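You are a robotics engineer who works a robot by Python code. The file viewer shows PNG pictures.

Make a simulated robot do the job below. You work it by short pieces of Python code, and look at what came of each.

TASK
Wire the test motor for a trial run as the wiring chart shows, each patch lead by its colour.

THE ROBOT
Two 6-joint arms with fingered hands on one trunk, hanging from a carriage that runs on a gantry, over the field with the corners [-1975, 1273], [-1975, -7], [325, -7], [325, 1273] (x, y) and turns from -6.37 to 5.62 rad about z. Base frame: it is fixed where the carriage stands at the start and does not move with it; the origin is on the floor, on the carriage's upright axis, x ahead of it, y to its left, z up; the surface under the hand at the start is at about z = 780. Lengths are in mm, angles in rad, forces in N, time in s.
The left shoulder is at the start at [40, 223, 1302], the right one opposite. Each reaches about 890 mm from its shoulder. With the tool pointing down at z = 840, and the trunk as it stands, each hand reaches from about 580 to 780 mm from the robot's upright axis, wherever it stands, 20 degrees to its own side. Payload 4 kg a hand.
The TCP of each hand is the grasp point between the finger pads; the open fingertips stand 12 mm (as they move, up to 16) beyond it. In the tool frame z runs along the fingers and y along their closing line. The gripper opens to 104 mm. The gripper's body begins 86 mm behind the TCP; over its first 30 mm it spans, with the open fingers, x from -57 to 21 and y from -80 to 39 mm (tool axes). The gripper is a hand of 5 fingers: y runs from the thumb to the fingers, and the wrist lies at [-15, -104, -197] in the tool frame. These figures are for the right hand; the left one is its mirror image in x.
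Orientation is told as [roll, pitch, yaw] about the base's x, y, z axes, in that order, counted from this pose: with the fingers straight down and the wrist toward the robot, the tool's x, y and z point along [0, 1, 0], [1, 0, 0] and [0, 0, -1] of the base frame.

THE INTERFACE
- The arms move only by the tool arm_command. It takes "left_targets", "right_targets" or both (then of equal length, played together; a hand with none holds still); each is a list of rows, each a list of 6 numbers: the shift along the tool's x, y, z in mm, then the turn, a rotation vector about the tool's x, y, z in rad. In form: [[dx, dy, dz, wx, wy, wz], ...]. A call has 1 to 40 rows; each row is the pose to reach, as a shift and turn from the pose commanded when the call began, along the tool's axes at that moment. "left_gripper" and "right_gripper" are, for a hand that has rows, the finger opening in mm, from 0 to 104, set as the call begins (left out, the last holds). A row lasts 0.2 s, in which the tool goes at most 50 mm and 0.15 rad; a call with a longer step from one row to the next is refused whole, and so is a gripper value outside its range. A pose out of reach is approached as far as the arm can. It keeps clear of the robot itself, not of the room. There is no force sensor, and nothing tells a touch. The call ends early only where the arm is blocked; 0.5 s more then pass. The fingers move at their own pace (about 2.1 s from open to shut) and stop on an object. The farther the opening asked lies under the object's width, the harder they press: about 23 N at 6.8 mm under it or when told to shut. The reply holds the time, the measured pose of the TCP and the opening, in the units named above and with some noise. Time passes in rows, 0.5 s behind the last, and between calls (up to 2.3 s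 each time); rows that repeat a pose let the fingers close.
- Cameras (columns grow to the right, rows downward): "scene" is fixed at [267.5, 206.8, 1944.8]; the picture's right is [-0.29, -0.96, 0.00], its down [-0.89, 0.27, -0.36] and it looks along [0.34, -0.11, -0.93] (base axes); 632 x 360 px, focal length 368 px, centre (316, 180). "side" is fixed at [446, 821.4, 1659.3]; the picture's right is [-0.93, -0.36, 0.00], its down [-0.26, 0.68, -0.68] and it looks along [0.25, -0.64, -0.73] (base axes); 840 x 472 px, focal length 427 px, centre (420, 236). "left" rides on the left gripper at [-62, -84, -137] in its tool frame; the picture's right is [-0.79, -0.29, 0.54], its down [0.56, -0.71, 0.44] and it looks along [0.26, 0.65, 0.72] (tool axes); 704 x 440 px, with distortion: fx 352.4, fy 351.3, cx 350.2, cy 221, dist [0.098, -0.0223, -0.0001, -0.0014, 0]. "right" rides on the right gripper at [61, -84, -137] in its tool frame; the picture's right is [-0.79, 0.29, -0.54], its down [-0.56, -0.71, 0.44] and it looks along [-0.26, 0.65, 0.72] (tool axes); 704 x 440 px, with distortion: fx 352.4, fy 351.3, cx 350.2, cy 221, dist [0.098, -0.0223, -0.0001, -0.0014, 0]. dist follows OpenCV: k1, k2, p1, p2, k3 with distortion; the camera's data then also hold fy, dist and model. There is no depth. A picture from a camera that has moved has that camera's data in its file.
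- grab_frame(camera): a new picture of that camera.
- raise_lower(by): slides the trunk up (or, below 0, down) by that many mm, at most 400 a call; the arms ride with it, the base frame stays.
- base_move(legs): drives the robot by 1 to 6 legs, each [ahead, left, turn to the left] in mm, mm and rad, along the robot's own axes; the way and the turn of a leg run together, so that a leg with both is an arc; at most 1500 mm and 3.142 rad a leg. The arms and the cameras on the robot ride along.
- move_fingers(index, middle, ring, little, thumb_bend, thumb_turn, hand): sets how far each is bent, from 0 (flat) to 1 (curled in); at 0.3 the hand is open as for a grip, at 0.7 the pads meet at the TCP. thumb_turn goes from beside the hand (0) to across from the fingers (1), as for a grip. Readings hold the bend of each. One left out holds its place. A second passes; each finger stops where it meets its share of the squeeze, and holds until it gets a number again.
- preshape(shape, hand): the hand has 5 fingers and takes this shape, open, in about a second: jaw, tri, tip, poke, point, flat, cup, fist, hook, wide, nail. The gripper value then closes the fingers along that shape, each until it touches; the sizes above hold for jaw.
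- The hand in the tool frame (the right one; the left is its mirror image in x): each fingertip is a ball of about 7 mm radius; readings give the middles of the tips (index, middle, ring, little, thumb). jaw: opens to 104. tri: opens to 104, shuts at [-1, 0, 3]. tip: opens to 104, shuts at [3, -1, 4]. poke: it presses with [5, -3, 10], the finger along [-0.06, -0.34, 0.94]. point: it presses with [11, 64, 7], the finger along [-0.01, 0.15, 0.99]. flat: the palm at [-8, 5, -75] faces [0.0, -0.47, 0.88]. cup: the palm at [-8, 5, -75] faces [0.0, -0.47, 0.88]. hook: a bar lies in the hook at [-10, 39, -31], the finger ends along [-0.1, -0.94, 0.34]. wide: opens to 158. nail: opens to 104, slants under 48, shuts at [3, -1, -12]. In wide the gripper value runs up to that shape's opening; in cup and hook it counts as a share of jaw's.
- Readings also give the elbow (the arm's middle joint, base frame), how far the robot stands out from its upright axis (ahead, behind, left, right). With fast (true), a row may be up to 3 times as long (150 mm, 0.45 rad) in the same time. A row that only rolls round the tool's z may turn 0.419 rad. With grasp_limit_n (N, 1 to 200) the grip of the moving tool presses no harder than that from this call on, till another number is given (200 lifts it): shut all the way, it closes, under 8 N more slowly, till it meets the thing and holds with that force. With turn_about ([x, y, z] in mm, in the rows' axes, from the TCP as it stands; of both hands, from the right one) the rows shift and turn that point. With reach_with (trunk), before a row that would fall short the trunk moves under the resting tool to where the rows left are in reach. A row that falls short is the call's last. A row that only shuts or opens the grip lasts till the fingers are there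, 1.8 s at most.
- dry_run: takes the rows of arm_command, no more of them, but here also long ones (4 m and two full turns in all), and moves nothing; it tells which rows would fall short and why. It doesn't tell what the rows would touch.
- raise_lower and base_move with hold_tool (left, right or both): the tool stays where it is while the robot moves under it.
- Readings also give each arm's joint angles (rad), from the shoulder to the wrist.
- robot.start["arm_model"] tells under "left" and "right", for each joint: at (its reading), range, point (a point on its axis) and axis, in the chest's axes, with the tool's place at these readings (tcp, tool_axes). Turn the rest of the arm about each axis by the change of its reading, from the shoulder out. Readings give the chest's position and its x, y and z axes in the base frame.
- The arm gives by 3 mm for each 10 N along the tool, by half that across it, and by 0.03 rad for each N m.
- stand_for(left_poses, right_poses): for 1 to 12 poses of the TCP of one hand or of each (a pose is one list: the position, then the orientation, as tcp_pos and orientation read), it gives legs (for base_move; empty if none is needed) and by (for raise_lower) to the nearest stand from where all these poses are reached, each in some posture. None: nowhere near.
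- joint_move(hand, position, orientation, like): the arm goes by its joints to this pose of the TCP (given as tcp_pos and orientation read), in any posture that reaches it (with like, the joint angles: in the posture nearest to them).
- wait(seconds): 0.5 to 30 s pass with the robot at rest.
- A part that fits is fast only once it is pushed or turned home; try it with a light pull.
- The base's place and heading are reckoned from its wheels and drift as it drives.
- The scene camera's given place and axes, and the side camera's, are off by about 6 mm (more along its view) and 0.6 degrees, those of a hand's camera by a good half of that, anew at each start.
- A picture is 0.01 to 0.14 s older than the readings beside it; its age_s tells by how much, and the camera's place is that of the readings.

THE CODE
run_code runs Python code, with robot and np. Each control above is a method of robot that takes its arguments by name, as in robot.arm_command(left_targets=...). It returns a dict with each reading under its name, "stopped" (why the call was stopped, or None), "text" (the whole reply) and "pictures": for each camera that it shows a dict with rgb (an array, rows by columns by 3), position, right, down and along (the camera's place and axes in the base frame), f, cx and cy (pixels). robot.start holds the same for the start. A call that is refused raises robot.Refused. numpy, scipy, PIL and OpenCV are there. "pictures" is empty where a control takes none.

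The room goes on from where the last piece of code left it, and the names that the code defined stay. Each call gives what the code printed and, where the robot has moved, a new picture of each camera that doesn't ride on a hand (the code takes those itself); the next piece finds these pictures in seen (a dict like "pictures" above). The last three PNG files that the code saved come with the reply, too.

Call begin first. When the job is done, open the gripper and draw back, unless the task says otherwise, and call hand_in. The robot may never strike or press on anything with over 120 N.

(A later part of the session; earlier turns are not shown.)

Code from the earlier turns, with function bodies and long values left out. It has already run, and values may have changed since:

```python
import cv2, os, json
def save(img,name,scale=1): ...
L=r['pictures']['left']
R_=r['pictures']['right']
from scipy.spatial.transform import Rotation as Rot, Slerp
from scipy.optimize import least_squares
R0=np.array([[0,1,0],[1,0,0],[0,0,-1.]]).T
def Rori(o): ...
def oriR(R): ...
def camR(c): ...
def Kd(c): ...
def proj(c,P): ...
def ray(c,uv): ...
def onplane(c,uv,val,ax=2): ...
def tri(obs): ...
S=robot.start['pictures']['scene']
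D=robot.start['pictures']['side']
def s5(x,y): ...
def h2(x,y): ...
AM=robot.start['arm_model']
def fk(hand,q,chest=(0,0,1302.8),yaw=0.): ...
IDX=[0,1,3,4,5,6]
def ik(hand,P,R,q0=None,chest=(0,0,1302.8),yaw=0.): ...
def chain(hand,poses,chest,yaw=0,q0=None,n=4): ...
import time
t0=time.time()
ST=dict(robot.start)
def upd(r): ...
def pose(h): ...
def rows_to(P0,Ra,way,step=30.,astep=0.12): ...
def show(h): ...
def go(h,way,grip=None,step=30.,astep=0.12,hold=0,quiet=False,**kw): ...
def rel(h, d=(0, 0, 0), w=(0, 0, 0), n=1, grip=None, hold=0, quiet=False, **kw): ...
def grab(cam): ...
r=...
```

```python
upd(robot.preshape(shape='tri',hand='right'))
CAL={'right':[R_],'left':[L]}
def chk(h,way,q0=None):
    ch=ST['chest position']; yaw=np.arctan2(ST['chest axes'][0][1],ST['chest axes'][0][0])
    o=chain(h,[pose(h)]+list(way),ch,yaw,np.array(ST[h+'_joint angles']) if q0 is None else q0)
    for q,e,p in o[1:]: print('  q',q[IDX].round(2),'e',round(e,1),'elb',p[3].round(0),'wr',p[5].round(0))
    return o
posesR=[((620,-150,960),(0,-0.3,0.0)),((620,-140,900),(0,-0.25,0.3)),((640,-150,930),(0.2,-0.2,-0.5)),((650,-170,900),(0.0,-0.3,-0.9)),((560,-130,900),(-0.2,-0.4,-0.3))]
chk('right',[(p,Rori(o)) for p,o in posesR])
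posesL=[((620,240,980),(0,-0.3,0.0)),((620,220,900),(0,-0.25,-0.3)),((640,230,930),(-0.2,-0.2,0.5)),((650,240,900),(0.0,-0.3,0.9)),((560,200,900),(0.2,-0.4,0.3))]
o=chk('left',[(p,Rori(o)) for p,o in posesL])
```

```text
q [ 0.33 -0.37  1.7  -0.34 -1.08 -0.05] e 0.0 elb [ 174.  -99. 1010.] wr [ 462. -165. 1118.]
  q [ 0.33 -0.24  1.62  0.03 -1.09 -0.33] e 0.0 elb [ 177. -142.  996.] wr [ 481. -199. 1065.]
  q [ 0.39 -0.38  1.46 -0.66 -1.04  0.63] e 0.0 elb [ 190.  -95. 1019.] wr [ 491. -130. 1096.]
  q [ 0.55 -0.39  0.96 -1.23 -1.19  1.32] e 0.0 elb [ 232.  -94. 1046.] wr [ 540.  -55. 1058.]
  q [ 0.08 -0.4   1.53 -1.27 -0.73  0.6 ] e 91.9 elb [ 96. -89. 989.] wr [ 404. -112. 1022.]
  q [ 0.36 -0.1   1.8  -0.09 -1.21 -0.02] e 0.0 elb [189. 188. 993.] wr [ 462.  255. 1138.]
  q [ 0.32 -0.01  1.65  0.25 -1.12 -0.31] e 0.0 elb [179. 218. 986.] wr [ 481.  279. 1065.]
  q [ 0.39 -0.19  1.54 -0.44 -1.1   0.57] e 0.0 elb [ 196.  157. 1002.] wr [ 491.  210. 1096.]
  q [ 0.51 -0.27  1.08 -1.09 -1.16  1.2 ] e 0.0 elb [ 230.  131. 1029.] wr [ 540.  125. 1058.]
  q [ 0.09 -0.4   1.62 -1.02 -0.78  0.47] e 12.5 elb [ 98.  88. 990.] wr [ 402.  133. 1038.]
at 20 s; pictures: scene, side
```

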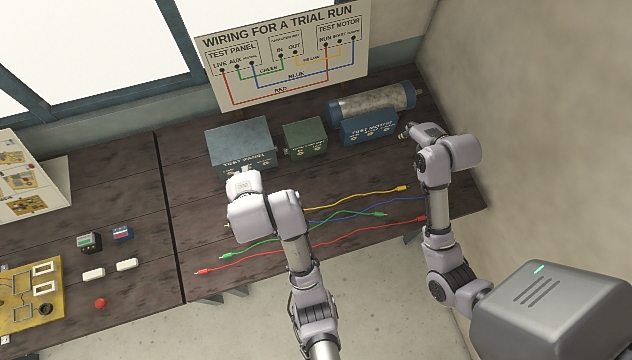

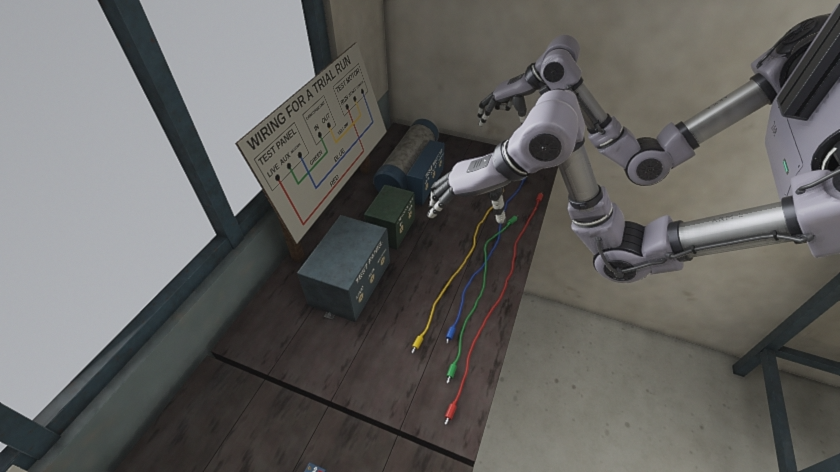

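```python
def snap(h):
    c=grab(h); c['tcp']=pose(h); c['q']=list(ST[h+'_joint angles']); c['chest']=list(ST['chest position']); c['hand']=h; return c
R_['tcp']=(np.array(robot.start['right_tcp_pos']),Rori(robot.start['right_orientation'])); R_['hand']='right'
L['tcp']=(np.array(robot.start['left_tcp_pos']),Rori(robot.start['left_orientation'])); L['hand']='left'
posesR=[((620,-160,960),(0,-0.3,0.0)),((620,-150,900),(0,-0.25,0.3)),((640,-170,930),(0.2,-0.2,-0.5)),((650,-200,900),(0.0,-0.3,-0.9)),((580,-260,900),(-0.1,-0.4,-0.1)),((640,-250,900),(0.1,-0.5,0.4)),((590,-220,1000),(0.0,0.1,0.0))]
for p,o in posesR:
    go('right',(p,Rori(o)),grip=30,hold=2); CAL['right'].append(snap('right'))
def sheet(ims,name,cols=2,scale=1):
    ims=[np.asarray(i['rgb'] if isinstance(i,dict) else i) for i in ims]
    H=max(i.shape[0] for i in ims);W=max(i.shape[1] for i in ims)
    rows=(len(ims)+cols-1)//cols; out=np.zeros((H*rows,W*cols,3),np.uint8)
    for k,i in enumerate(ims): out[(k//cols)*H:(k//cols)*H+i.shape[0],(k%cols)*W:(k%cols)*W+i.shape[1]]=i
    save(out,name,scale)
sheet(CAL['right'][1:5],'a.png'); sheet(CAL['right'][5:],'b.png')
```

```text
right t 22.8 P [ 607.  -179.1 1017.3] o [0.001, -0.055, 0.001] w 63.7 q [0.545, -0.283, 0.0, 1.728, -0.278, -1.564, -0.044] elb [240.0, -126.9, 1035.8] chest [0.4, -0.3, 1302.8]
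  err [-13.  -19.1  57.3] t: 22.8
left_tcp_pos: [569.6, 251.5, 1114.6]
left_orientation: [-0.001, 0.0, 0.0]
left_grip_width: 103.9
left_shape: jaw
left_bend: [0.3, 0.3, 0.3, 0.3, 0.3, 0.98]
left_fingertips: [[-12.1, 57.6, 3.0]
right t 23.9 P [ 606.9 -179.2 1017.1] o [0.001, -0.055, 0.001] w 30.0 q [0.541, -0.283, 0.0, 1.728, -0.278, -1.562, -0.042] elb [235.4, -127.5, 1033.2] chest [0.4, -0.3, 1302.8]
  err [-13.1 -29.2 117.1] t: 23.9
left_tcp_pos: [569.5, 251.5, 1114.6]
left_orientation: [-0.001, 0.0, 0.0]
left_grip_width: 103.9
left_shape: jaw
left_bend: [0.3, 0.3, 0.3, 0.3, 0.3, 0.98]
left_fingertips: [[-12.1, 57.6, 3.0]
right t 24.2 P [ 607.  -179.3 1017. ] o [0.001, -0.055, 0.001] w 30.0 q [0.541, -0.283, 0.0, 1.728, -0.278, -1.562, -0.042] elb [235.4, -127.5, 1033.2] chest [0.4, -0.3, 1302.8]
  err [-33.   -9.3  87. ] t: 24.2
left_tcp_pos: [569.5, 251.4, 1114.6]
left_orientation: [-0.001, 0.0, 0.0]
left_grip_width: 103.9
left_shape: jaw
left_bend: [0.3, 0.3, 0.3, 0.3, 0.3, 0.98]
left_fingertips: [[-12.1, 57.6, 3.0]
right t 24.5 P [ 606.9 -179.3 1017. ] o [0.001, -0.055, 0.001] w 30.0 q [0.541, -0.283, 0.0, 1.728, -0.278, -1.562, -0.042] elb [235.4, -127.5, 1033.2] chest [0.4, -0.3, 1302.8]
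  err [-43.1  20.7 117. ] t: 24.5
left_tcp_pos: [569.5, 251.4, 1114.6]
left_orientation: [-0.001, 0.0, 0.0]
left_grip_width: 103.9
left_shape: jaw
left_bend: [0.3, 0.3, 0.3, 0.3, 0.3, 0.98]
left_fingertips: [[-12.1, 57.6, 3.0]
right t 24.8 P [ 606.9 -179.3 1017. ] o [0.001, -0.055, 0.001] w 30.0 q [0.541, -0.283, 0.0, 1.728, -0.278, -1.562, -0.042] elb [235.4, -127.5, 1033.2] chest [0.4, -0.3, 1302.8]
  err [ 26.9  80.7 117. ] t: 24.8
left_tcp_pos: [569.5, 251.4, 1114.6]
left_orientation: [-0.001, 0.0, 0.0]
left_grip_width: 103.9
left_shape: jaw
left_bend: [0.3, 0.3, 0.3, 0.3, 0.3, 0.98]
left_fingertips: [[-12.1, 57.6, 3.0]
right t 26.6 P [ 638.7 -248.7  898.4] o [0.104, -0.501, 0.402] w 30.0 q [0.298, 0.213, 0.0, 1.573, 0.813, -0.866, -0.532] elb [169.6, -297.5, 990.0] chest [0.4, 0.0, 1302.8]
  err [-1.3  1.3 -1.6] 
right t 28.6 P [ 589.6 -221.8 1000.3] o [-0.003, 0.097, -0.001] w 30.0 q [0.571, -0.152, 0.0, 1.696, -0.159, -1.716, -0.021] elb [249.0, -171.6, 1033.8] chest [0.5, -0.3, 1302.8]
  err [-0.4 -1.8  0.3]
at 29 s; pictures: scene, side, a.png, b.png
```

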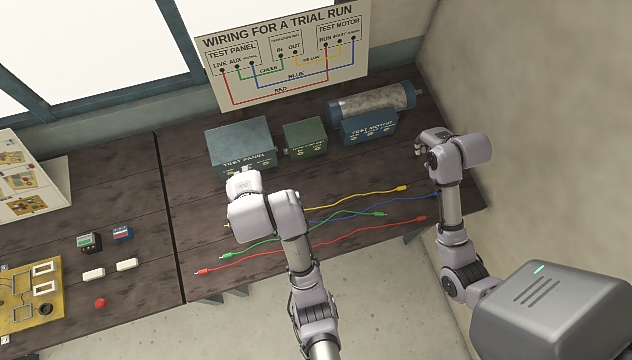

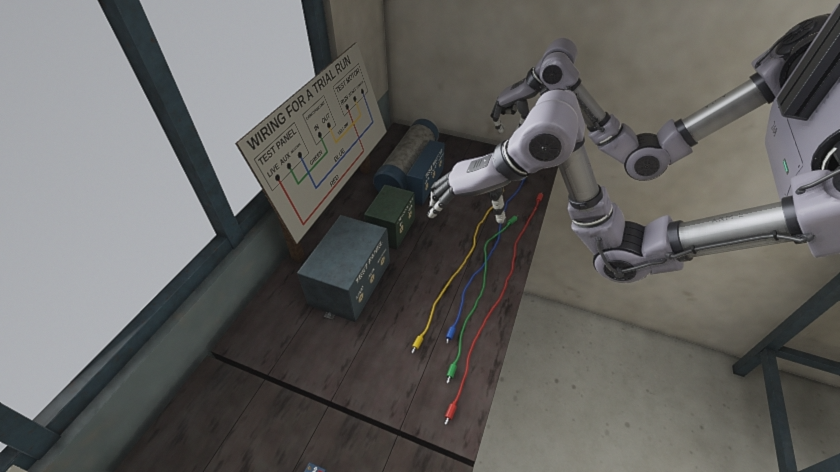

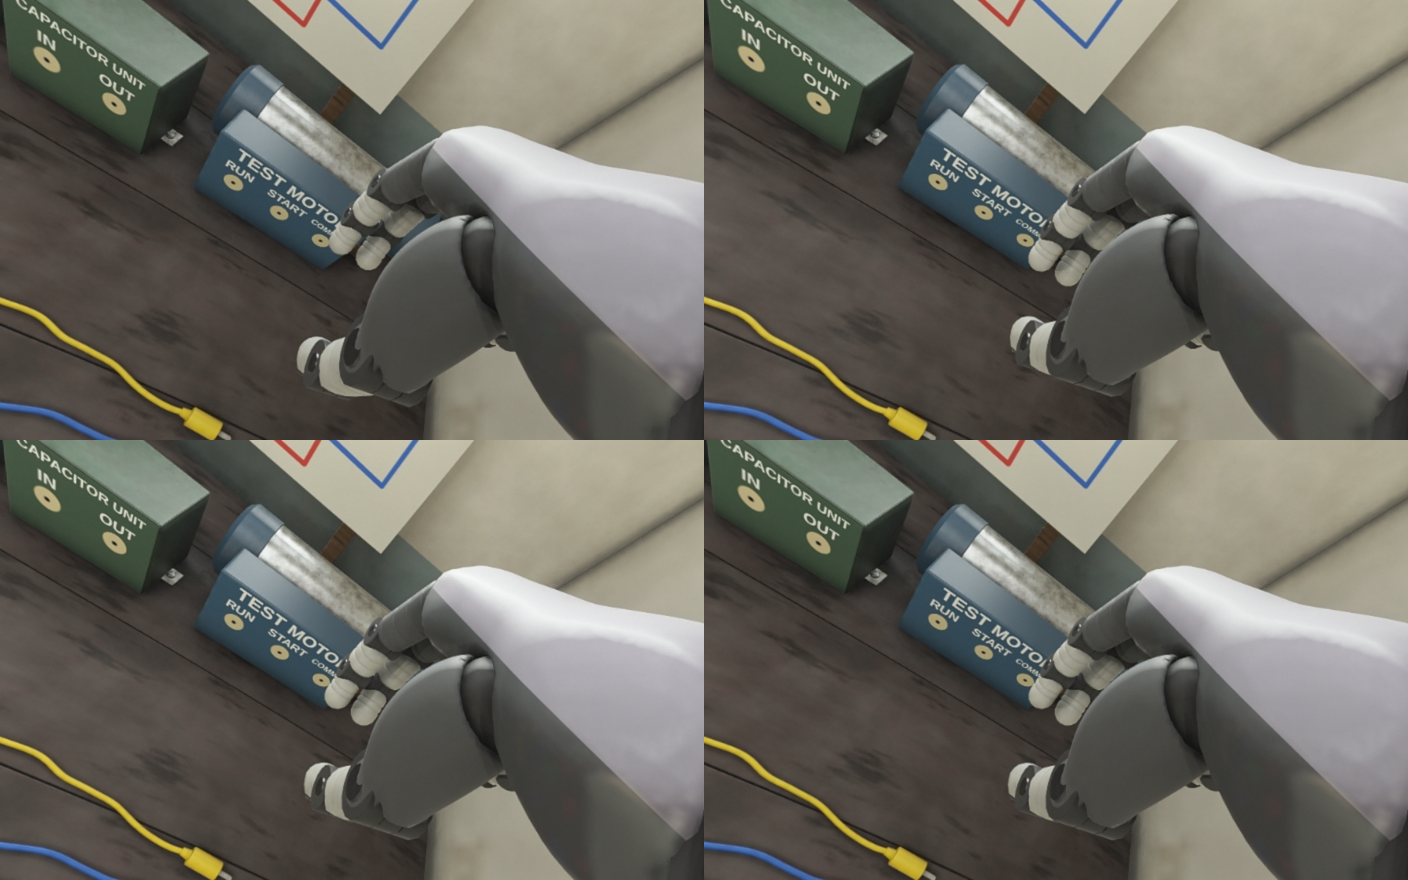

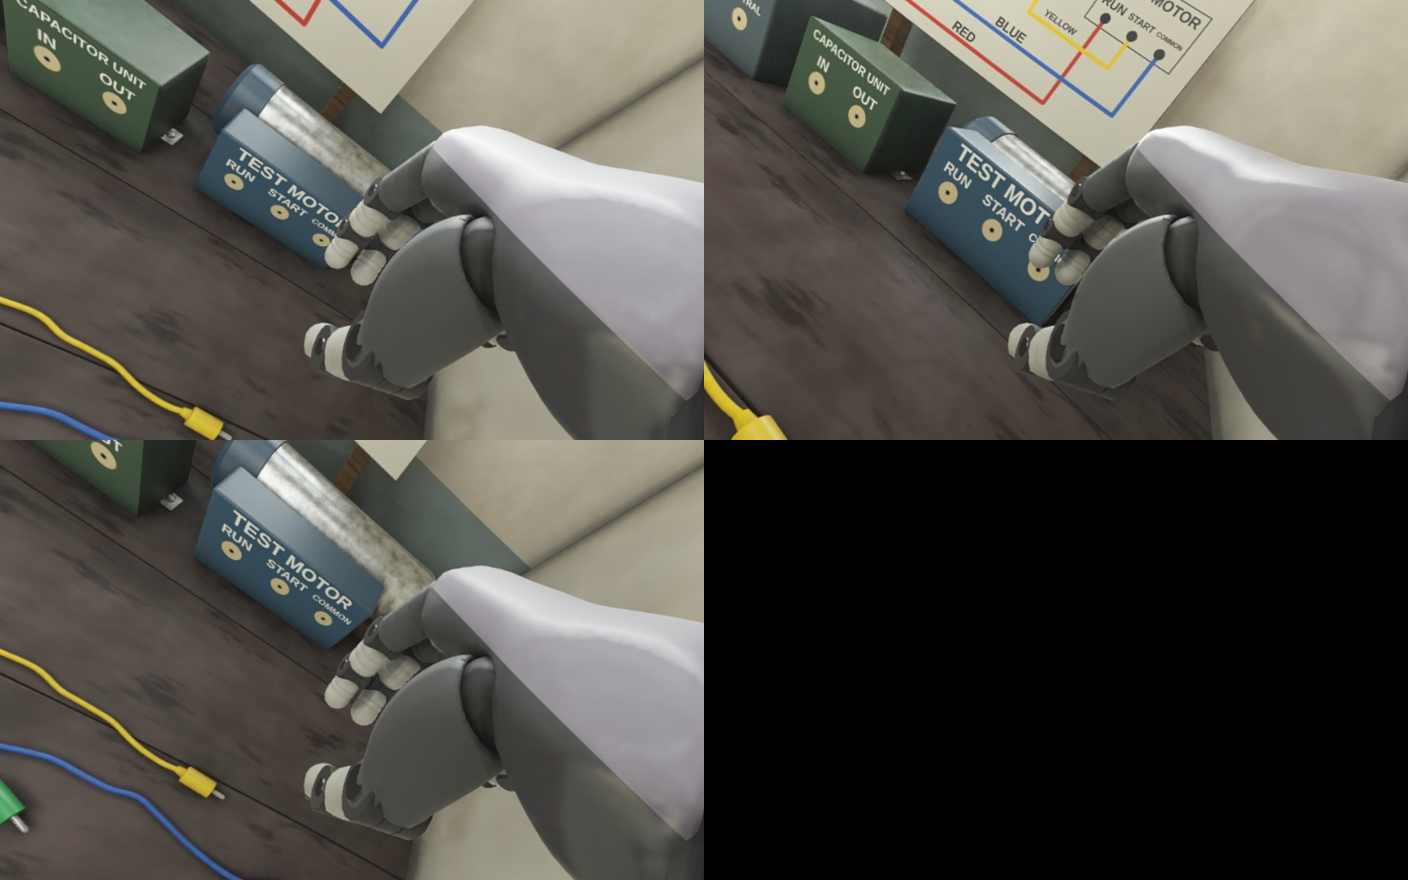

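```python
def dry(h,way,step=30.,astep=0.12):
    if isinstance(way,tuple): way=[way]
    P0,Ra=pose(h); rows=rows_to(P0,Ra,way,step,astep)
    r=robot.dry_run(**{h+'_targets':rows}); return r
r=dry('right',((620,-160,960),Rori((0,-0.3,0.0)))); print(r)
r=dry('right',((650,-230,900),Rori((0,-0.3,-0.9)))); print(r)
r=dry('right',((650,-280,900),Rori((0,-0.3,-0.9)))); print(r)
KEYS=set(ST.keys())
def extra(r):
    return [l for l in r['text'].split('\n') if not any(l.startswith(k+':') for k in robot.start.keys())]
```

```text
{'stopped': None, 'text': "right hand would fall short: row 3, 4 (row 3: the arm would meet the robot's body; short by 22.0 mm and 0.105 rad; the last pose is in reach with the trunk moved by 250.0 mm; with reach_with the robot looks for a place from which the rows are in reach)\nright fingertips at the last pose, as now bent (base frame): [[643.0, -152.0, 962.0], [643.0, -169.0, 962.0], [598.0, -185.0, 1010.0], [593.0, -201.0, 1016.0], [600.0, -159.0, 950.0]]", 'right hand would fall short': "row 3, 4 (row 3: the arm would meet the robot's body; short by 22.0 mm and 0.105 rad; the last pose is in reach with the trunk moved by 250.0 mm; with reach_with the robot looks for a place from which the rows are in reach)", 'right fingertips at the last pose, as now bent (base frame)': [[643.0, -152.0, 962.0], [643.0, -169.0, 962.0], [598.0, -185.0, 1010.0], [593.0, -201.0, 1016.0], [600.0, -159.0, 950.0]], 'pictures': {}}
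{'stopped': None, 'text': "right hand would fall short: row 5, 6, 7, 8, 9 (row 5: the arm would meet the robot's body; short by 15.0 mm and 0.122 rad; another posture of the arm reaches the last pose; with reach_with the robot looks for a place from which the rows are in reach)\nright fingertips at the last pose, as now bent (base frame): [[670.0, -242.0, 902.0], [657.0, -253.0, 902.0], [616.0, -227.0, 950.0], [601.0, -234.0, 956.0], [638.0, -213.0, 890.0]]", 'right hand would fall short': "row 5, 6, 7, 8, 9 (row 5: the arm would meet the robot's body; short by 15.0 mm and 0.122 rad; another posture of the arm reaches the last pose; with reach_with the robot looks for a place from which the rows are in reach)", 'right fingertips at the last pose, as now bent (base frame)': [[670.0, -242.0, 902.0], [657.0, -253.0, 902.0], [616.0, -227.0, 950.0], [601.0, -234.0, 956.0], [638.0, -213.0, 890.0]], 'pictures': {}}
{'stopped': None, 'text': 'every row is in reach\nright fingertips at the last pose, as now bent (base frame): [[670.0, -292.0, 903.0], [657.0, -303.0, 903.0], [616.0, -277.0, 950.0], [601.0, -284.0, 956.0], [638.0, -263.0, 890.0]]', 'every row is in reach': '', 'right fingertips at the last pose, as now bent (base frame)': [[670.0, -292.0, 903.0], [657.0, -303.0, 903.0], [616.0, -277.0, 950.0], [601.0, -284.0, 956.0], [638.0, -263.0, 890.0]], 'pictures': {}}
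at 29 s; pictures: scene, side
```

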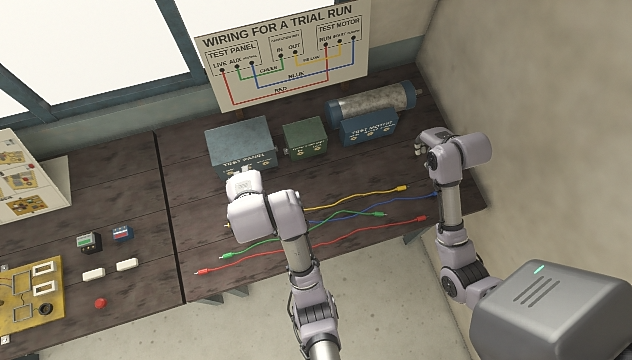

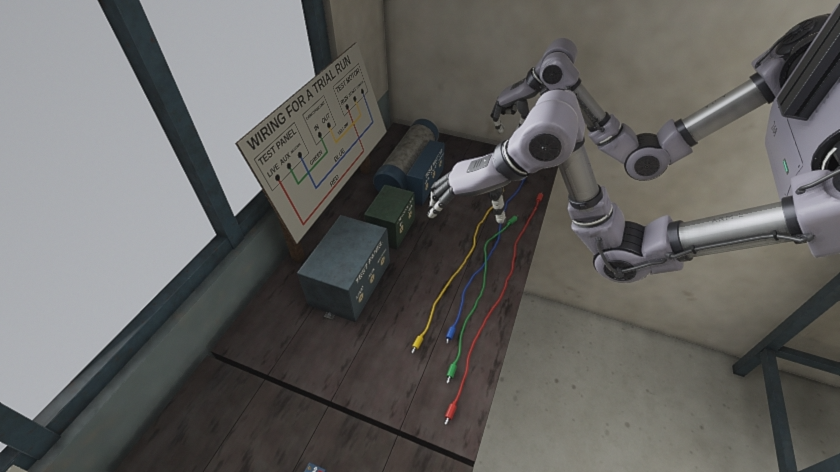

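```python
class Short(Exception): pass
def go(h,way,grip=None,step=30.,astep=0.12,hold=0,quiet=False,check=True,**kw):
    if isinstance(way,tuple): way=[way]
    P0,Ra=pose(h); rows=rows_to(P0,Ra,way,step,astep); rows+= [rows[-1]]*hold
    assert len(rows)<=40,len(rows)
    if check:
        d=robot.dry_run(**{h+'_targets':rows})
        if 'every row is in reach' not in d['text']: raise Short(d['text'].split('\n')[0])
    a={h+'_targets':rows}; a.update(kw)
    if grip is not None: a[h+'_gripper']=grip
    r=upd(robot.arm_command(**a))
    e=np.array(ST[h+'_tcp_pos'])-np.array(way[-1][0])
    if not quiet or np.linalg.norm(e)>3: show(h); print('  err',e,[l for l in extra(r) if 'allow a turn' not in l])
    return r
CAL['right']=[CAL['right'][i] for i in (0,4,6,7)]
posesR=[((620,-220,930),(0,-0.3,0.0)),((620,-190,880),(0,-0.25,0.35)),((650,-270,930),(0.2,-0.2,-0.5)),((670,-290,900),(0.0,-0.3,-0.8)),((580,-280,880),(-0.1,-0.4,-0.1)),((690,-230,870),(0.,-0.3,0.1)),((600,-230,1000),(0.0,0.0,0.0))]
for p,o in posesR:
    try: go('right',(p,Rori(o)),hold=2); CAL['right'].append(snap('right'))
    except Short as e: print(p,e)
upd(robot.preshape(shape='tri',hand='left'))
posesL=[((620,260,980),(0,-0.3,0.0)),((620,220,900),(0,-0.25,-0.3)),((640,270,930),(-0.2,-0.2,0.4)),((660,330,900),(0.0,-0.3,0.7)),((600,330,880),(0.1,-0.4,0.1)),((670,350,890),(0.,-0.3,-0.1)),((620,380,950),(0.,-0.2,-0.5))]
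for p,o in posesL:
    try: go('left',(p,Rori(o)),grip=10,hold=2); CAL['left'].append(snap('left'))
    except Short as e: print(p,e)
sheet(CAL['right'][4:],'a.png',3,0.7); sheet(CAL['left'][1:],'b.png',3,0.7)
```

```text
right t 30.1 P [ 619.6 -218.5  928.6] o [-0.001, -0.297, 0.002] w 30.0 q [0.298, -0.155, 0.0, 1.705, -0.143, -1.058, -0.024] elb [170.3, -172.9, 987.1] chest [0.3, -0.2, 1302.8]
  err [-0.4  1.5 -1.4] []
right t 31.3 P [ 619.1 -190.1  879.9] o [0.0, -0.256, 0.35] w 30.0 q [0.318, -0.075, 0.0, 1.604, 0.237, -1.072, -0.377] elb [177.6, -196.3, 983.4] chest [0.3, -0.2, 1302.8]
  err [-0.9 -0.1 -0.1] []
right t 33.2 P [ 652.6 -271.   930.8] o [0.198, -0.195, -0.5] w 30.0 q [0.428, -0.08, 0.0, 1.501, -0.33, -1.103, 0.569] elb [211.1, -195.9, 1000.4] chest [0.4, -0.3, 1302.8]
  err [ 2.6 -1.   0.8] []
right t 34.6 P [ 668.4 -288.6  900.9] o [0.001, -0.299, -0.804] w 30.0 q [0.538, -0.159, 0.0, 1.087, -0.929, -1.066, 1.07] elb [240.7, -167.4, 1025.3] chest [0.3, -0.3, 1302.8]
  err [-1.6  1.4  0.9] []
right t 36.4 P [ 579.1 -281.3  878.9] o [-0.105, -0.408, -0.095] w 30.0 q [0.096, -0.077, 0.0, 1.71, -0.302, -0.768, 0.141] elb [102.7, -197.9, 963.1] chest [0.6, -0.2, 1302.8]
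  err [-0.9 -1.3 -1.1] []
right t 38.1 P [ 693.5 -229.6  870.3] o [0.0, -0.296, 0.095] w 30.0 q [0.482, -0.054, 0.0, 1.258, 0.04, -0.803, -0.108] elb [225.3, -204.0, 1012.7] chest [0.6, -0.4, 1302.8]
  err [3.5 0.4 0.3] []
right t 39.8 P [ 599.1 -231.2  997.9] o [0.001, -0.002, 0.0] w 30.0 q [0.529, -0.119, 0.0, 1.733, -0.115, -1.613, -0.017] elb [235.6, -181.2, 1019.8] chest [0.4, -0.2, 1302.8]
  err [-0.9 -1.2 -2.1] []
left t 42.6 P [620.1 260.4 979.4] o [0.002, -0.303, -0.002] w 13.2 q [0.358, -0.035, 0.0, 1.803, -0.03, -1.211, -0.01] elb [190.5, 212.7, 989.4] chest [0.4, -0.3, 1302.8]
  err [ 0.1  0.4 -0.6] []
left t 43.8 P [620.1 221.4 896.8] o [-0.004, -0.245, -0.297] w 8.0 q [0.326, -0.01, 0.0, 1.642, 0.248, -1.112, -0.305] elb [181.5, 220.7, 982.0] chest [0.2, -0.3, 1302.8]
  err [ 0.1  1.4 -3.2] []
left t 45.8 P [641.3 267.8 934.6] o [-0.198, -0.203, 0.4] w 8.0 q [0.389, -0.061, 0.0, 1.59, -0.223, -1.124, 0.449] elb [200.9, 201.0, 996.7] chest [0.6, -0.3, 1302.8]
  err [ 1.3 -2.2  4.6] []
left t 47.2 P [659.7 328.3 897.9] o [-0.005, -0.304, 0.696] w 8.0 q [0.464, -0.068, 0.0, 1.223, -0.75, -0.998, 0.894] elb [219.2, 200.7, 1006.1] chest [0.3, -0.4, 1302.8]
  err [-0.3 -1.7 -2.1] []
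left t 49.0 P [598.6 332.  880.3] o [0.098, -0.39, 0.106] w 8.0 q [0.155, 0.07, 0.0, 1.646, -0.176, -0.785, 0.175] elb [124.5, 248.7, 970.5] chest [0.2, -0.2, 1302.8]
  err [-1.4  2.   0.3] []
left t 50.2 P [671.5 347.6 890.2] o [0.008, -0.305, -0.099] w 8.0 q [0.431, 0.215, 0.0, 1.379, 0.344, -0.873, -0.178] elb [207.9, 293.9, 1011.3] chest [0.6, -0.2, 1302.8]
  err [ 1.5 -2.4  0.2] []
left t 51.8 P [619.4 383.4 952.6] o [0.001, -0.203, -0.507] w 8.0 q [0.454, 0.499, 0.0, 1.538, 0.899, -1.244, -0.503] elb [199.9, 389.7, 1043.1] chest [0.5, -0.2, 1302.8]
  err [-0.6  3.4  2.6] []
at 52 s; pictures: scene, side, a.png, b.png
```

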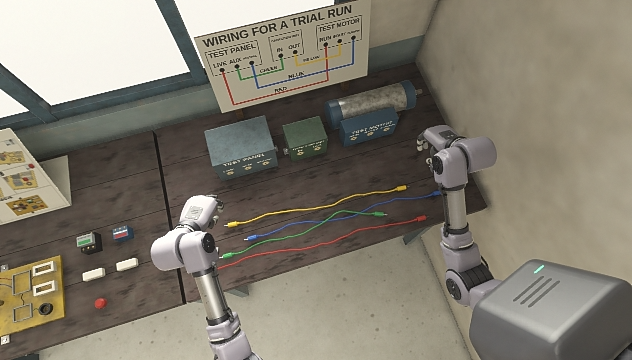

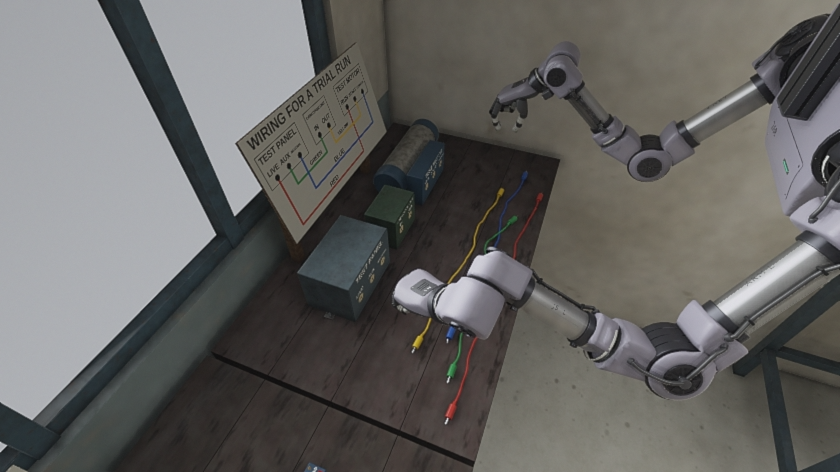

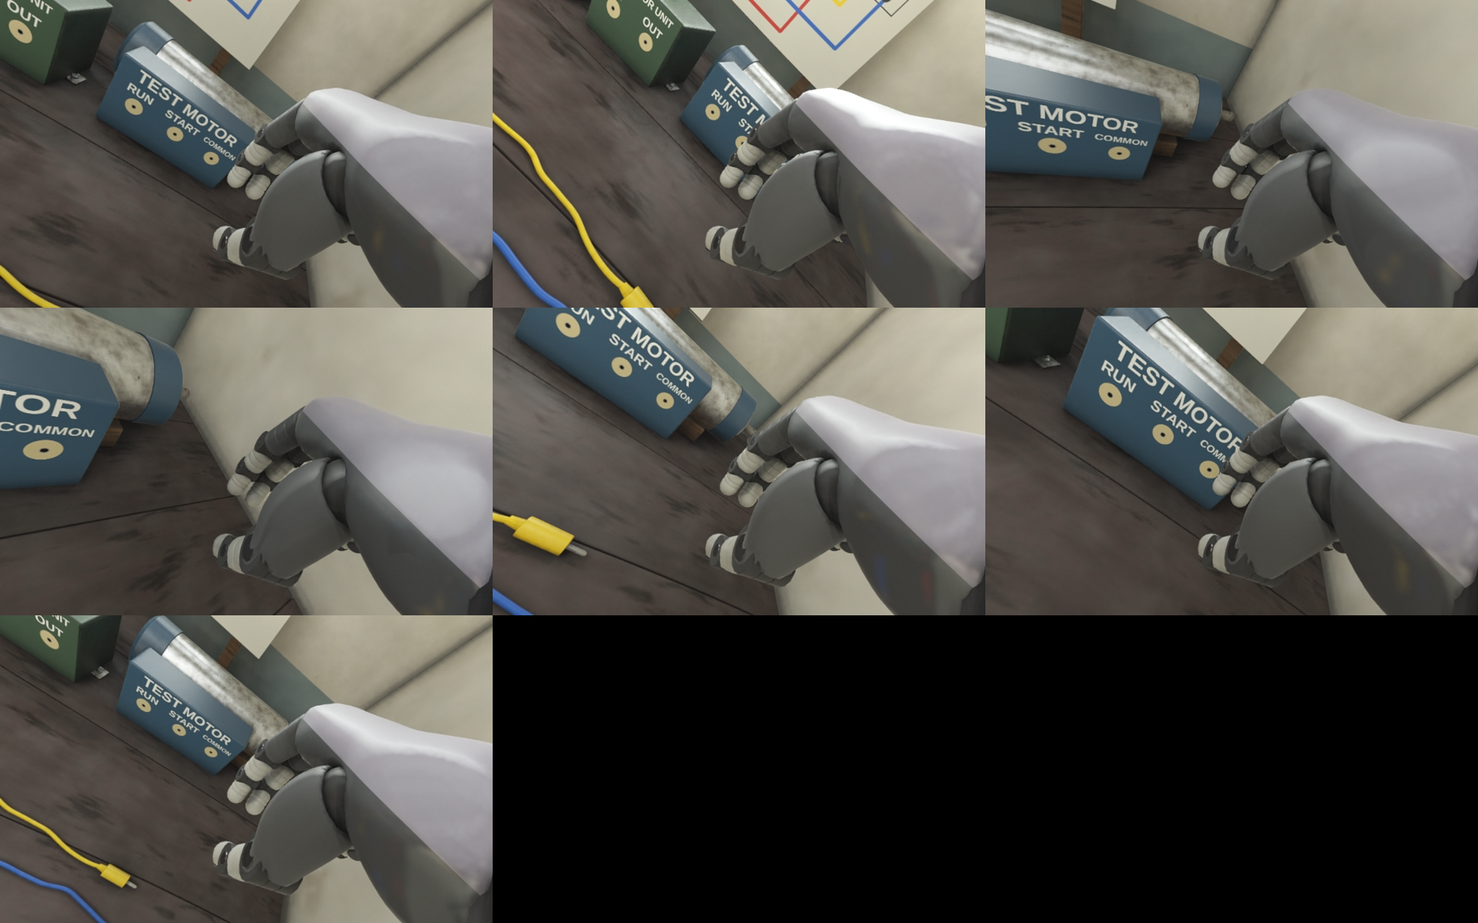

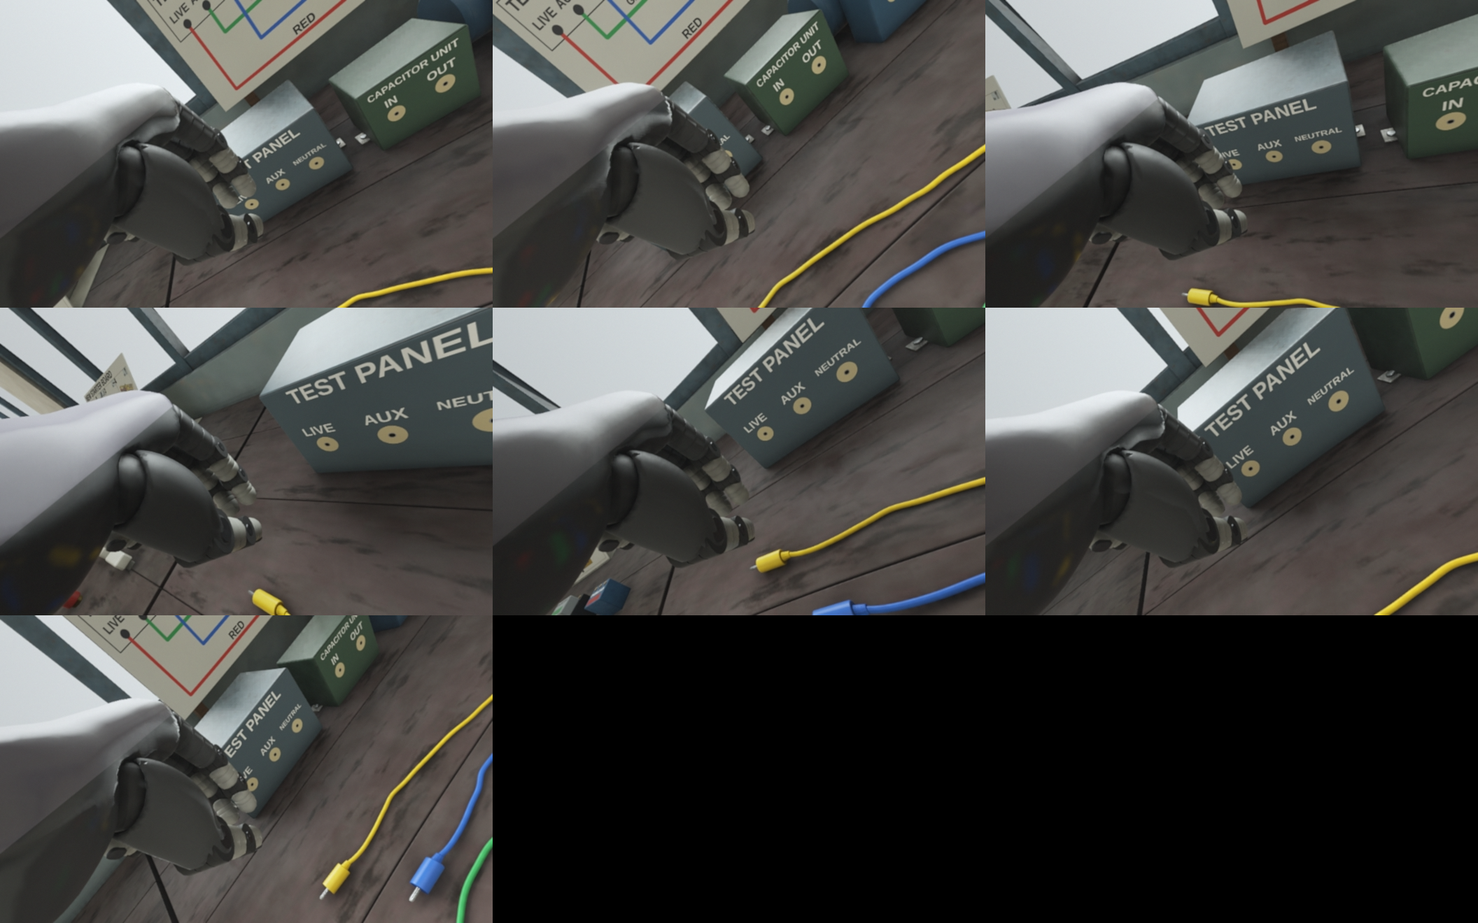

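```python
for h in CAL:
    for c in CAL[h][:6]:
        P,R=c['tcp']; print(h,R.T@(c['position']-P),Rot.from_matrix(R.T@camR(c)).as_rotvec().round(4).tolist())
SOCK={n:np.array([787.,y,826.]) for n,y in dict(LIVE=340,AUX=280,NEU=220,IN=100,OUT=40,RUN=-90,START=-150,COM=-210).items()}
from scipy import ndimage as ndi
def rect(c,P,half=24,res=0.25,ax=None):
    g=np.arange(-half,half+res/2,res); U,V=np.meshgrid(g,g)
    e1,e2=(np.array([0,-1.,0]),np.array([0,0,-1.])) if ax is None else ax
    pts=P+U.reshape(-1,1)*e1+V.reshape(-1,1)*e2
    uv=proj(c,pts).astype(np.float32)
    im=cv2.remap(c['rgb'],uv[:,0].reshape(U.shape),uv[:,1].reshape(U.shape),cv2.INTER_CUBIC)
    return im,g
def det_sock(c,P,dbg=None):
    uv=proj(c,P)[0]
    if (P-c['position'])@c['along']<30 or not(5<uv[0]<c['rgb'].shape[1]-5 and 5<uv[1]<c['rgb'].shape[0]-5): return None
    im,g=rect(c,P); f=im.astype(float)
    m=(f[...,0]-f[...,2]>28)&(f[...,0]>90)&(f[...,0]>f[...,1]*0.98)&(f[...,2]>0.4*f[...,0])
    m=ndi.binary_fill_holes(ndi.binary_opening(m,iterations=2)); lab,n=ndi.label(m)
    if n==0: return None
    k=1+np.argmax(ndi.sum(m,lab,range(1,n+1))); mm=lab==k
    cy,cx=ndi.center_of_mass(mm); area=mm.sum()*0.0625; rad=np.sqrt(area/np.pi)
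    # refine: edge points along rays
    Rch=f[...,0]; pts=[]
    for a in np.linspace(0,2*np.pi,48,endpoint=False):
        rr=np.arange(rad*0.6,rad*1.35,0.1)/0.25
        pr=ndi.map_coordinates(Rch,[cy+rr*np.sin(a),cx+rr*np.cos(a)],order=1)
        hi=pr[:8].mean(); lo=pr[-8:].mean()
        if hi-lo<35: continue
        i=np.argmax(pr<(hi+lo)/2); pts.append([cx+rr[i]*np.cos(a),cy+rr[i]*np.sin(a)])
    if len(pts)<36: return None
    pts=np.array(pts,np.float32); (ex,ey),(a1,a2),an=cv2.fitEllipse(pts)
    if not(17<a1*.25<30 and 17<a2*.25<30) or max(a1,a2)/min(a1,a2)>1.18: return None
    Q=P+np.array([0,-(g[0]+ex*.25),-(g[0]+ey*.25)])
    if dbg is not None:
        o=im.copy(); cv2.drawMarker(o,(int(round(ex)),int(round(ey))),(255,0,0),0,60,1); dbg.append(o)
    return proj(c,Q)[0],(a1*.25,a2*.25),Q
OBS=[];dbg=[]
for h in CAL:
    for i,c in enumerate(CAL[h]):
        for n,P in SOCK.items():
            d=det_sock(c,P,dbg)
            if d: OBS.append((h,i,n,d[0])); print(h,i,n,np.array(d[1]),d[2])
sheet(dbg,'a.png',10,0.75)
```

```text
right [  60.9  -84.8 -136.1] [-0.6121, 0.8278, 2.4564]
right [  61.23  -84.44 -136.79] [-0.6122, 0.8289, 2.4586]
right [  61.37  -84.23 -137.63] [-0.6143, 0.8265, 2.4587]
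right [  63.02  -82.92 -136.1 ] [-0.6124, 0.8284, 2.4566]
right [  61.81  -84.97 -136.82] [-0.614, 0.8291, 2.4583]
right [  62.22  -82.96 -137.38] [-0.6131, 0.8288, 2.4568]
left [ -61.33  -83.1  -134.14] [-0.6138, -0.8277, -2.4544]
left [ -60.37  -83.29 -135.12] [-0.6121, -0.8267, -2.4577]
left [ -60.78  -84.09 -135.41] [-0.6172, -0.8293, -2.4582]
left [ -61.23  -84.57 -136.26] [-0.6098, -0.8286, -2.4571]
left [ -60.97  -83.05 -135.27] [-0.6156, -0.8304, -2.4576]
left [ -62.52  -85.64 -135.38] [-0.6112, -0.8275, -2.4587]
right 0 IN [22.73 23.43] [787.   101.75 820.13]
right 0 OUT [22.87 23.4 ] [787.    40.54 819.99]
right 0 RUN [22.75 23.29] [787.   -91.93 819.69]
right 0 START [22.83 23.29] [ 787.   -152.89  819.61]
right 0 COM [22.33 23.22] [ 787.   -213.47  819.49]
right 1 IN [22.65 23.21] [787.    99.97 824.05]
right 1 OUT [22.81 23.2 ] [787.    39.17 823.81]
right 1 RUN [22.58 23.2 ] [787.   -92.64 823.28]
right 1 START [22.71 23.14] [ 787.   -153.24  823.06]
right 1 COM [21.97 23.07] [ 787.   -213.41  822.8 ]
right 2 NEU [22.72 23.43] [787.   225.65 825.05]
right 2 IN [22.88 23.13] [787.   102.23 825.02]
right 2 OUT [22.89 23.31] [787.    40.94 825.  ]
right 2 RUN [22.8  23.06] [787.   -91.84 824.96]
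right 2 START [22.68 23.03] [ 787.   -152.76  824.94]
right 3 OUT [23.02 23.32] [787.    40.41 822.91]
right 3 RUN [22.75 23.22] [787.   -91.59 822.01]
right 3 START [22.65 23.17] [ 787.   -152.38  821.59]
right 3 COM [22.46 23.14] [ 787.   -212.81  821.27]
right 4 OUT [22.8  23.11] [787.    39.7  824.25]
right 4 RUN [22.61 22.98] [787.   -92.2  823.78]
right 4 START [22.61 22.99] [ 787.   -152.82  823.57]
right 4 COM [22.4 22.9] [ 787.   -213.17  823.34]
right 5 IN [21.71 23.54] [787.   100.84 824.56]
right 5 OUT [22.87 23.15] [787.    39.99 824.74]
right 5 RUN [22.62 22.99] [787.   -91.95 824.48]
right 6 START [22.49 22.77] [ 787.   -154.11  826.15]
right 6 COM [22.28 22.67] [ 787.   -214.37  826.22]
right 7 COM [22.31 22.84] [ 787.   -216.41  824.96]
right 8 RUN [22.42 22.8 ] [787.   -93.73 826.67]
right 8 START [22.46 22.74] [ 787.   -154.03  826.43]
right 8 COM [22.21 22.7 ] [ 787.   -214.12  826.24]
right 9 RUN [22.77 23.  ] [787.   -92.9  823.99]
right 9 START [22.58 23.03] [ 787.   -153.73  823.94]
right 9 COM [22.25 22.91] [ 787.   -214.22  823.86]
right 10 OUT [22.88 23.38] [787.    41.71 821.89]
right 10 RUN [22.73 23.33] [787.   -91.01 821.37]
right 10 START [22.85 23.32] [ 787.   -152.12  821.05]
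right 10 COM [22.6  23.18] [ 787.   -212.93  820.89]
left 0 LIVE [21.93 22.33] [787.   336.36 832.2 ]
left 0 AUX [21.78 22.18] [787.   276.78 831.87]
left 0 NEU [22.06 22.36] [787.   216.67 831.44]
left 0 IN [22.52 22.74] [787.    96.76 830.65]
left 0 OUT [22.48 22.71] [787.    36.78 830.25]
left 0 RUN [22.14 22.27] [787.   -93.75 829.39]
left 1 LIVE [22.52 22.65] [787.   339.14 830.98]
left 1 AUX [22.38 22.74] [787.   278.99 830.84]
left 1 NEU [22.47 22.63] [787.   218.74 830.73]
left 1 IN [22.53 22.8 ] [787.    98.39 830.59]
left 1 OUT [22.55 22.87] [787.    38.35 830.45]
left 2 IN [22.51 22.69] [787.    97.59 832.14]
left 2 OUT [22.5  22.79] [787.    37.88 832.16]
left 3 AUX [22.5  22.61] [787.   277.96 829.22]
left 3 NEU [22.67 22.83] [787.   217.36 829.05]
left 3 IN [22.56 23.02] [787.    96.18 828.93]
left 4 LIVE [22.68 23.01] [787.   340.04 829.61]
left 4 AUX [22.54 22.84] [787.   279.19 829.41]
left 5 LIVE [22.64 22.68] [787.   336.97 830.38]
left 5 AUX [22.47 22.69] [787.   276.64 830.33]
left 5 NEU [22.55 22.67] [787.   216.12 830.25]
left 6 LIVE [22.43 22.51] [787.   337.05 831.2 ]
left 6 AUX [22.27 22.58] [787.   276.99 831.18]
left 6 NEU [22.46 22.55] [787.   216.72 831.17]
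left 7 LIVE [19.87 23.07] [787.   334.61 830.76]
left 7 AUX [22.44 22.65] [787.   275.55 831.01]
left 7 NEU [22.41 22.71] [787.   215.28 830.8 ]
left 7 IN [22.5  22.99] [787.    95.01 830.7 ]
left 7 OUT [22.71 22.8 ] [787.    34.85 830.53]
at 52 s; pictures: a.png
```

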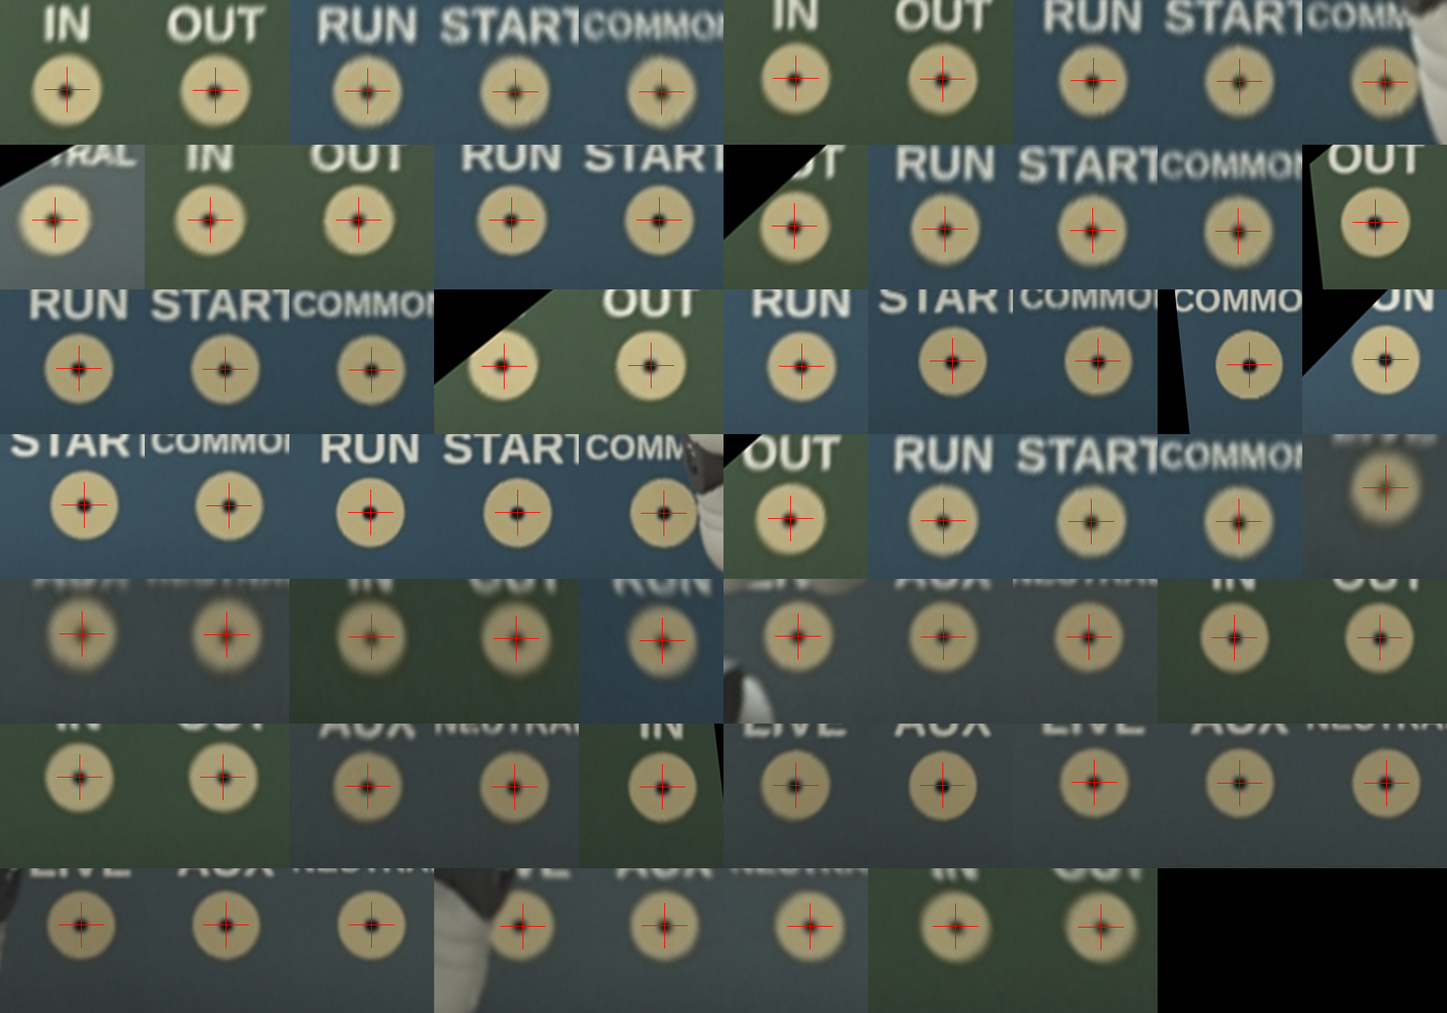

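```python
OBS=[o for o in OBS if (o[0],o[1],o[2]) not in [('right',5,'IN'),('left',7,'LIVE'),('right',1,'COM')]]
names=list(SOCK)
NOM={'right':(np.array([61.,-84,-137]),Rot.from_rotvec([-0.6131,0.8284,2.4575]).as_matrix()),'left':(np.array([-61.,-84,-137]),Rot.from_rotvec([-0.6131,-0.8284,-2.4575]).as_matrix())}
def mkcam(c,P,R):
    d=dict(c); d['position']=P; d['right'],d['down'],d['along']=R.T; return d
def basecam(c,mode):
    if mode=='cam': return np.array(c['position']),camR(c)
    if mode=='tcp': P,R=c['tcp']
    if mode=='fk': P,R,_,_=fk(c['hand'],c.get('q',robot.start[c['hand']+'_joint angles']),(0.4,-0.3,1302.8)); R=Rot.from_matrix(R).as_matrix()
    p,r=NOM[c['hand']]; return P+R@p,R@r
def ba(mode):
    B={(h,i):basecam(c,mode) for h in CAL for i,c in enumerate(CAL[h])}
    def res(x):
        out=[]
        for h,i,n,uv in OBS:
            d=x[0:6] if h=='right' else x[6:12]; P,R=B[h,i]
            c=mkcam(CAL[h][i],P+R@d[:3],R@Rot.from_rotvec(d[3:]/1000).as_matrix())
            k=names.index(n); out+=list(proj(c,x[12+3*k:15+3*k])[0]-uv)
        return np.r_[out,x[:12]/20]
    x0=np.r_[np.zeros(12),np.concatenate([SOCK[n] for n in names])]
    s=least_squares(res,x0); r=s.fun[:-12]
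    print(mode,'rms',np.sqrt((r**2).mean()),'R',s.x[:6],'L',s.x[6:12]); print(s.x[12:].reshape(-1,3)); return s
sol={m:ba(m) for m in ('cam','tcp','fk')}
```

```text
cam rms 0.6692774330169807 R [ 1.91 -2.62 -4.78 -3.65  9.3  -2.36] L [ 3.36  0.85 -0.98 -0.74 -0.63 -4.72]
[[ 784.94  335.31  829.37]
 [ 784.7   275.07  829.69]
 [ 784.13  214.78  830.09]
 [ 784.48   95.03  830.51]
 [ 784.87   35.84  830.22]
 [ 784.82  -95.07  830.31]
 [ 784.96 -155.72  830.15]
 [ 784.07 -215.75  830.89]]
tcp rms 0.5468974466950041 R [ 3.35 -3.21 -4.08 -4.    6.1  -2.74] L [ 3.04 -1.27  0.65 -3.36  3.24  0.51]
[[ 784.15  333.69  832.08]
 [ 784.66  274.3   831.69]
 [ 783.99  214.85  832.03]
 [ 785.12   94.86  830.99]
 [ 785.14   34.66  830.73]
 [ 785.31  -96.32  830.7 ]
 [ 785.51 -156.53  830.55]
 [ 784.8  -216.56  830.64]]
fk rms 0.4778950033023463 R [ 1.05 -0.56 -1.83 -1.23  9.14 -0.21] L [ 6.33 -0.83 -0.28 -4.16 -1.09 -0.46]
[[ 784.69  332.35  830.41]
 [ 784.63  272.54  830.5 ]
 [ 785.08  212.49  830.03]
 [ 784.99   92.93  830.1 ]
 [ 785.38   32.93  830.03]
 [ 784.93  -97.33  829.66]
 [ 785.3  -157.56  829.07]
 [ 786.41 -217.63  828.28]]
at 52 s; pictures: none, as the robot has not moved
```

```python
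def blend(L_,w):
    w=np.array(w,float)/sum(w); P=sum(wi*p for wi,(p,r) in zip(w,L_)); R=Rot.from_matrix([r for p,r in L_]).mean(weights=w).as_matrix(); return P,R
_bc=basecam
def basecam2(c,w): return blend([_bc(c,m) for m in ('cam','tcp','fk')],w)
def ba2(w,sp=0.,verbose=True):
    B={(h,i):basecam2(c,w) for h in CAL for i,c in enumerate(CAL[h])}; keys=list(B)
    def socks(g):
        ys=dict(LIVE=g[3]+60,AUX=g[3],NEU=g[3]-60,IN=g[4]+30,OUT=g[4]-30,RUN=g[5]+60,START=g[5],COM=g[5]-60)
        return {n:np.array([g[0]+g[2]*y/1000,y,g[1]]) for n,y in ys.items()}
    def res(x):
        out=[];Sx=socks(x[12:18]);cams={}
        for j,(h,i) in enumerate(keys):
            d=(x[0:6] if h=='right' else x[6:12])+(x[18+6*j:24+6*j] if sp else 0); P,R=B[h,i]
            cams[h,i]=mkcam(CAL[h][i],P+R@d[:3],R@Rot.from_rotvec(d[3:]/1000).as_matrix())
        for h,i,n,uv in OBS: out+=list(proj(cams[h,i],Sx[n])[0]-uv)
        pr=np.r_[x[:12]/np.tile([3,3,3,5,5,5],2), (x[18:]/np.tile([sp,sp,sp,2.5*sp,2.5*sp,2.5*sp],len(keys)) if sp else [])]
        return np.r_[np.array(out)/(0.12 if sp else 0.5),pr]
    x0=np.r_[np.zeros(12),785,830,0,275,65,-156,np.zeros(6*len(keys) if sp else 0)]
    s=least_squares(res,x0); r=s.fun[:2*len(OBS)]*(0.12 if sp else 0.5)
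    print(w,'rms',np.sqrt((r**2).mean()).round(3),'R',s.x[:6],'L',s.x[6:12],s.x[12:18], s.x[18:].reshape(-1,6).std(0) if sp else ''); return s,socks(s.x[12:18])
for w in [(1,0,0),(0,1,0),(0,0,1),(1,1,0),(1,1,1),(1,0,1),(0,1,1)]: ba2(w)
s_,S_=ba2((1,1,1),0.5)
s2_,S2_=ba2((1,1,0),0.5)
c=CAL['right'][8]; save(c['rgb'][270:390,0:180],'a.png',7)
```

```text
(1, 0, 0) rms 0.718 R [ 1.67 -1.82 -4.19 -3.41  8.94 -1.34] L [ 2.74  0.64 -1.06 -0.32  1.24 -2.1 ] [ 784.17  830.08    0.74  274.74   65.04 -155.83] 
(0, 1, 0) rms 0.583 R [ 2.92 -3.48 -3.75 -5.39  7.21 -3.56] L [ 3.71 -0.25  0.16 -1.52  2.9  -0.41] [ 784.89  830.58    0.39  274.05   64.1  -156.77] 
(0, 0, 1) rms 0.51 R [ 1.6  -0.91 -1.5  -2.05  8.15 -2.2 ] L [ 6.8  -0.17 -0.16 -3.21 -1.14 -0.75] [ 785.04  829.51    0.    272.39   62.7  -157.66] 
(1, 1, 0) rms 0.429 R [ 2.28 -2.65 -3.96 -4.4   8.08 -2.46] L [ 3.24  0.2  -0.41 -0.91  2.09 -1.25] [ 784.52  830.32    0.56  274.39   64.57 -156.29] 
(1, 1, 1) rms 0.339 R [ 2.04 -2.06 -3.13 -3.61  8.11 -2.37] L [ 4.43  0.08 -0.32 -1.67  1.01 -1.08] [ 784.69  830.04    0.37  273.72   63.95 -156.75] 
(1, 0, 1) rms 0.474 R [ 1.62 -1.35 -2.84 -2.72  8.56 -1.78] L [ 4.79  0.25 -0.59 -1.75  0.05 -1.43] [ 784.6   829.78    0.37  273.56   63.87 -156.74] 
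(0, 1, 1) rms 0.359 R [ 2.24 -2.19 -2.61 -3.71  7.68 -2.88] L [ 5.26 -0.21  0.02 -2.36  0.89 -0.57] [ 784.96  830.04    0.2   273.22   63.4  -157.21] 
(1, 1, 1) rms 0.034 R [ 1.27 -1.26 -2.32 -2.87  8.61 -2.  ] L [ 4.25  0.95 -0.08 -0.35  2.78 -0.82] [ 784.56  829.32    0.51  273.64   63.5  -156.78] [0.21 0.13 0.15 0.3  0.43 0.34]
(1, 1, 0) rms 0.035 R [ 1.19 -1.51 -2.58 -3.55  8.92 -1.62] L [ 3.85  0.94 -0.2   0.03  2.89 -0.76] [ 784.44  829.2     0.9   273.91   63.78 -156.51] [0.27 0.18 0.2  0.42 0.5  0.35]
at 52 s; pictures: a.png
```

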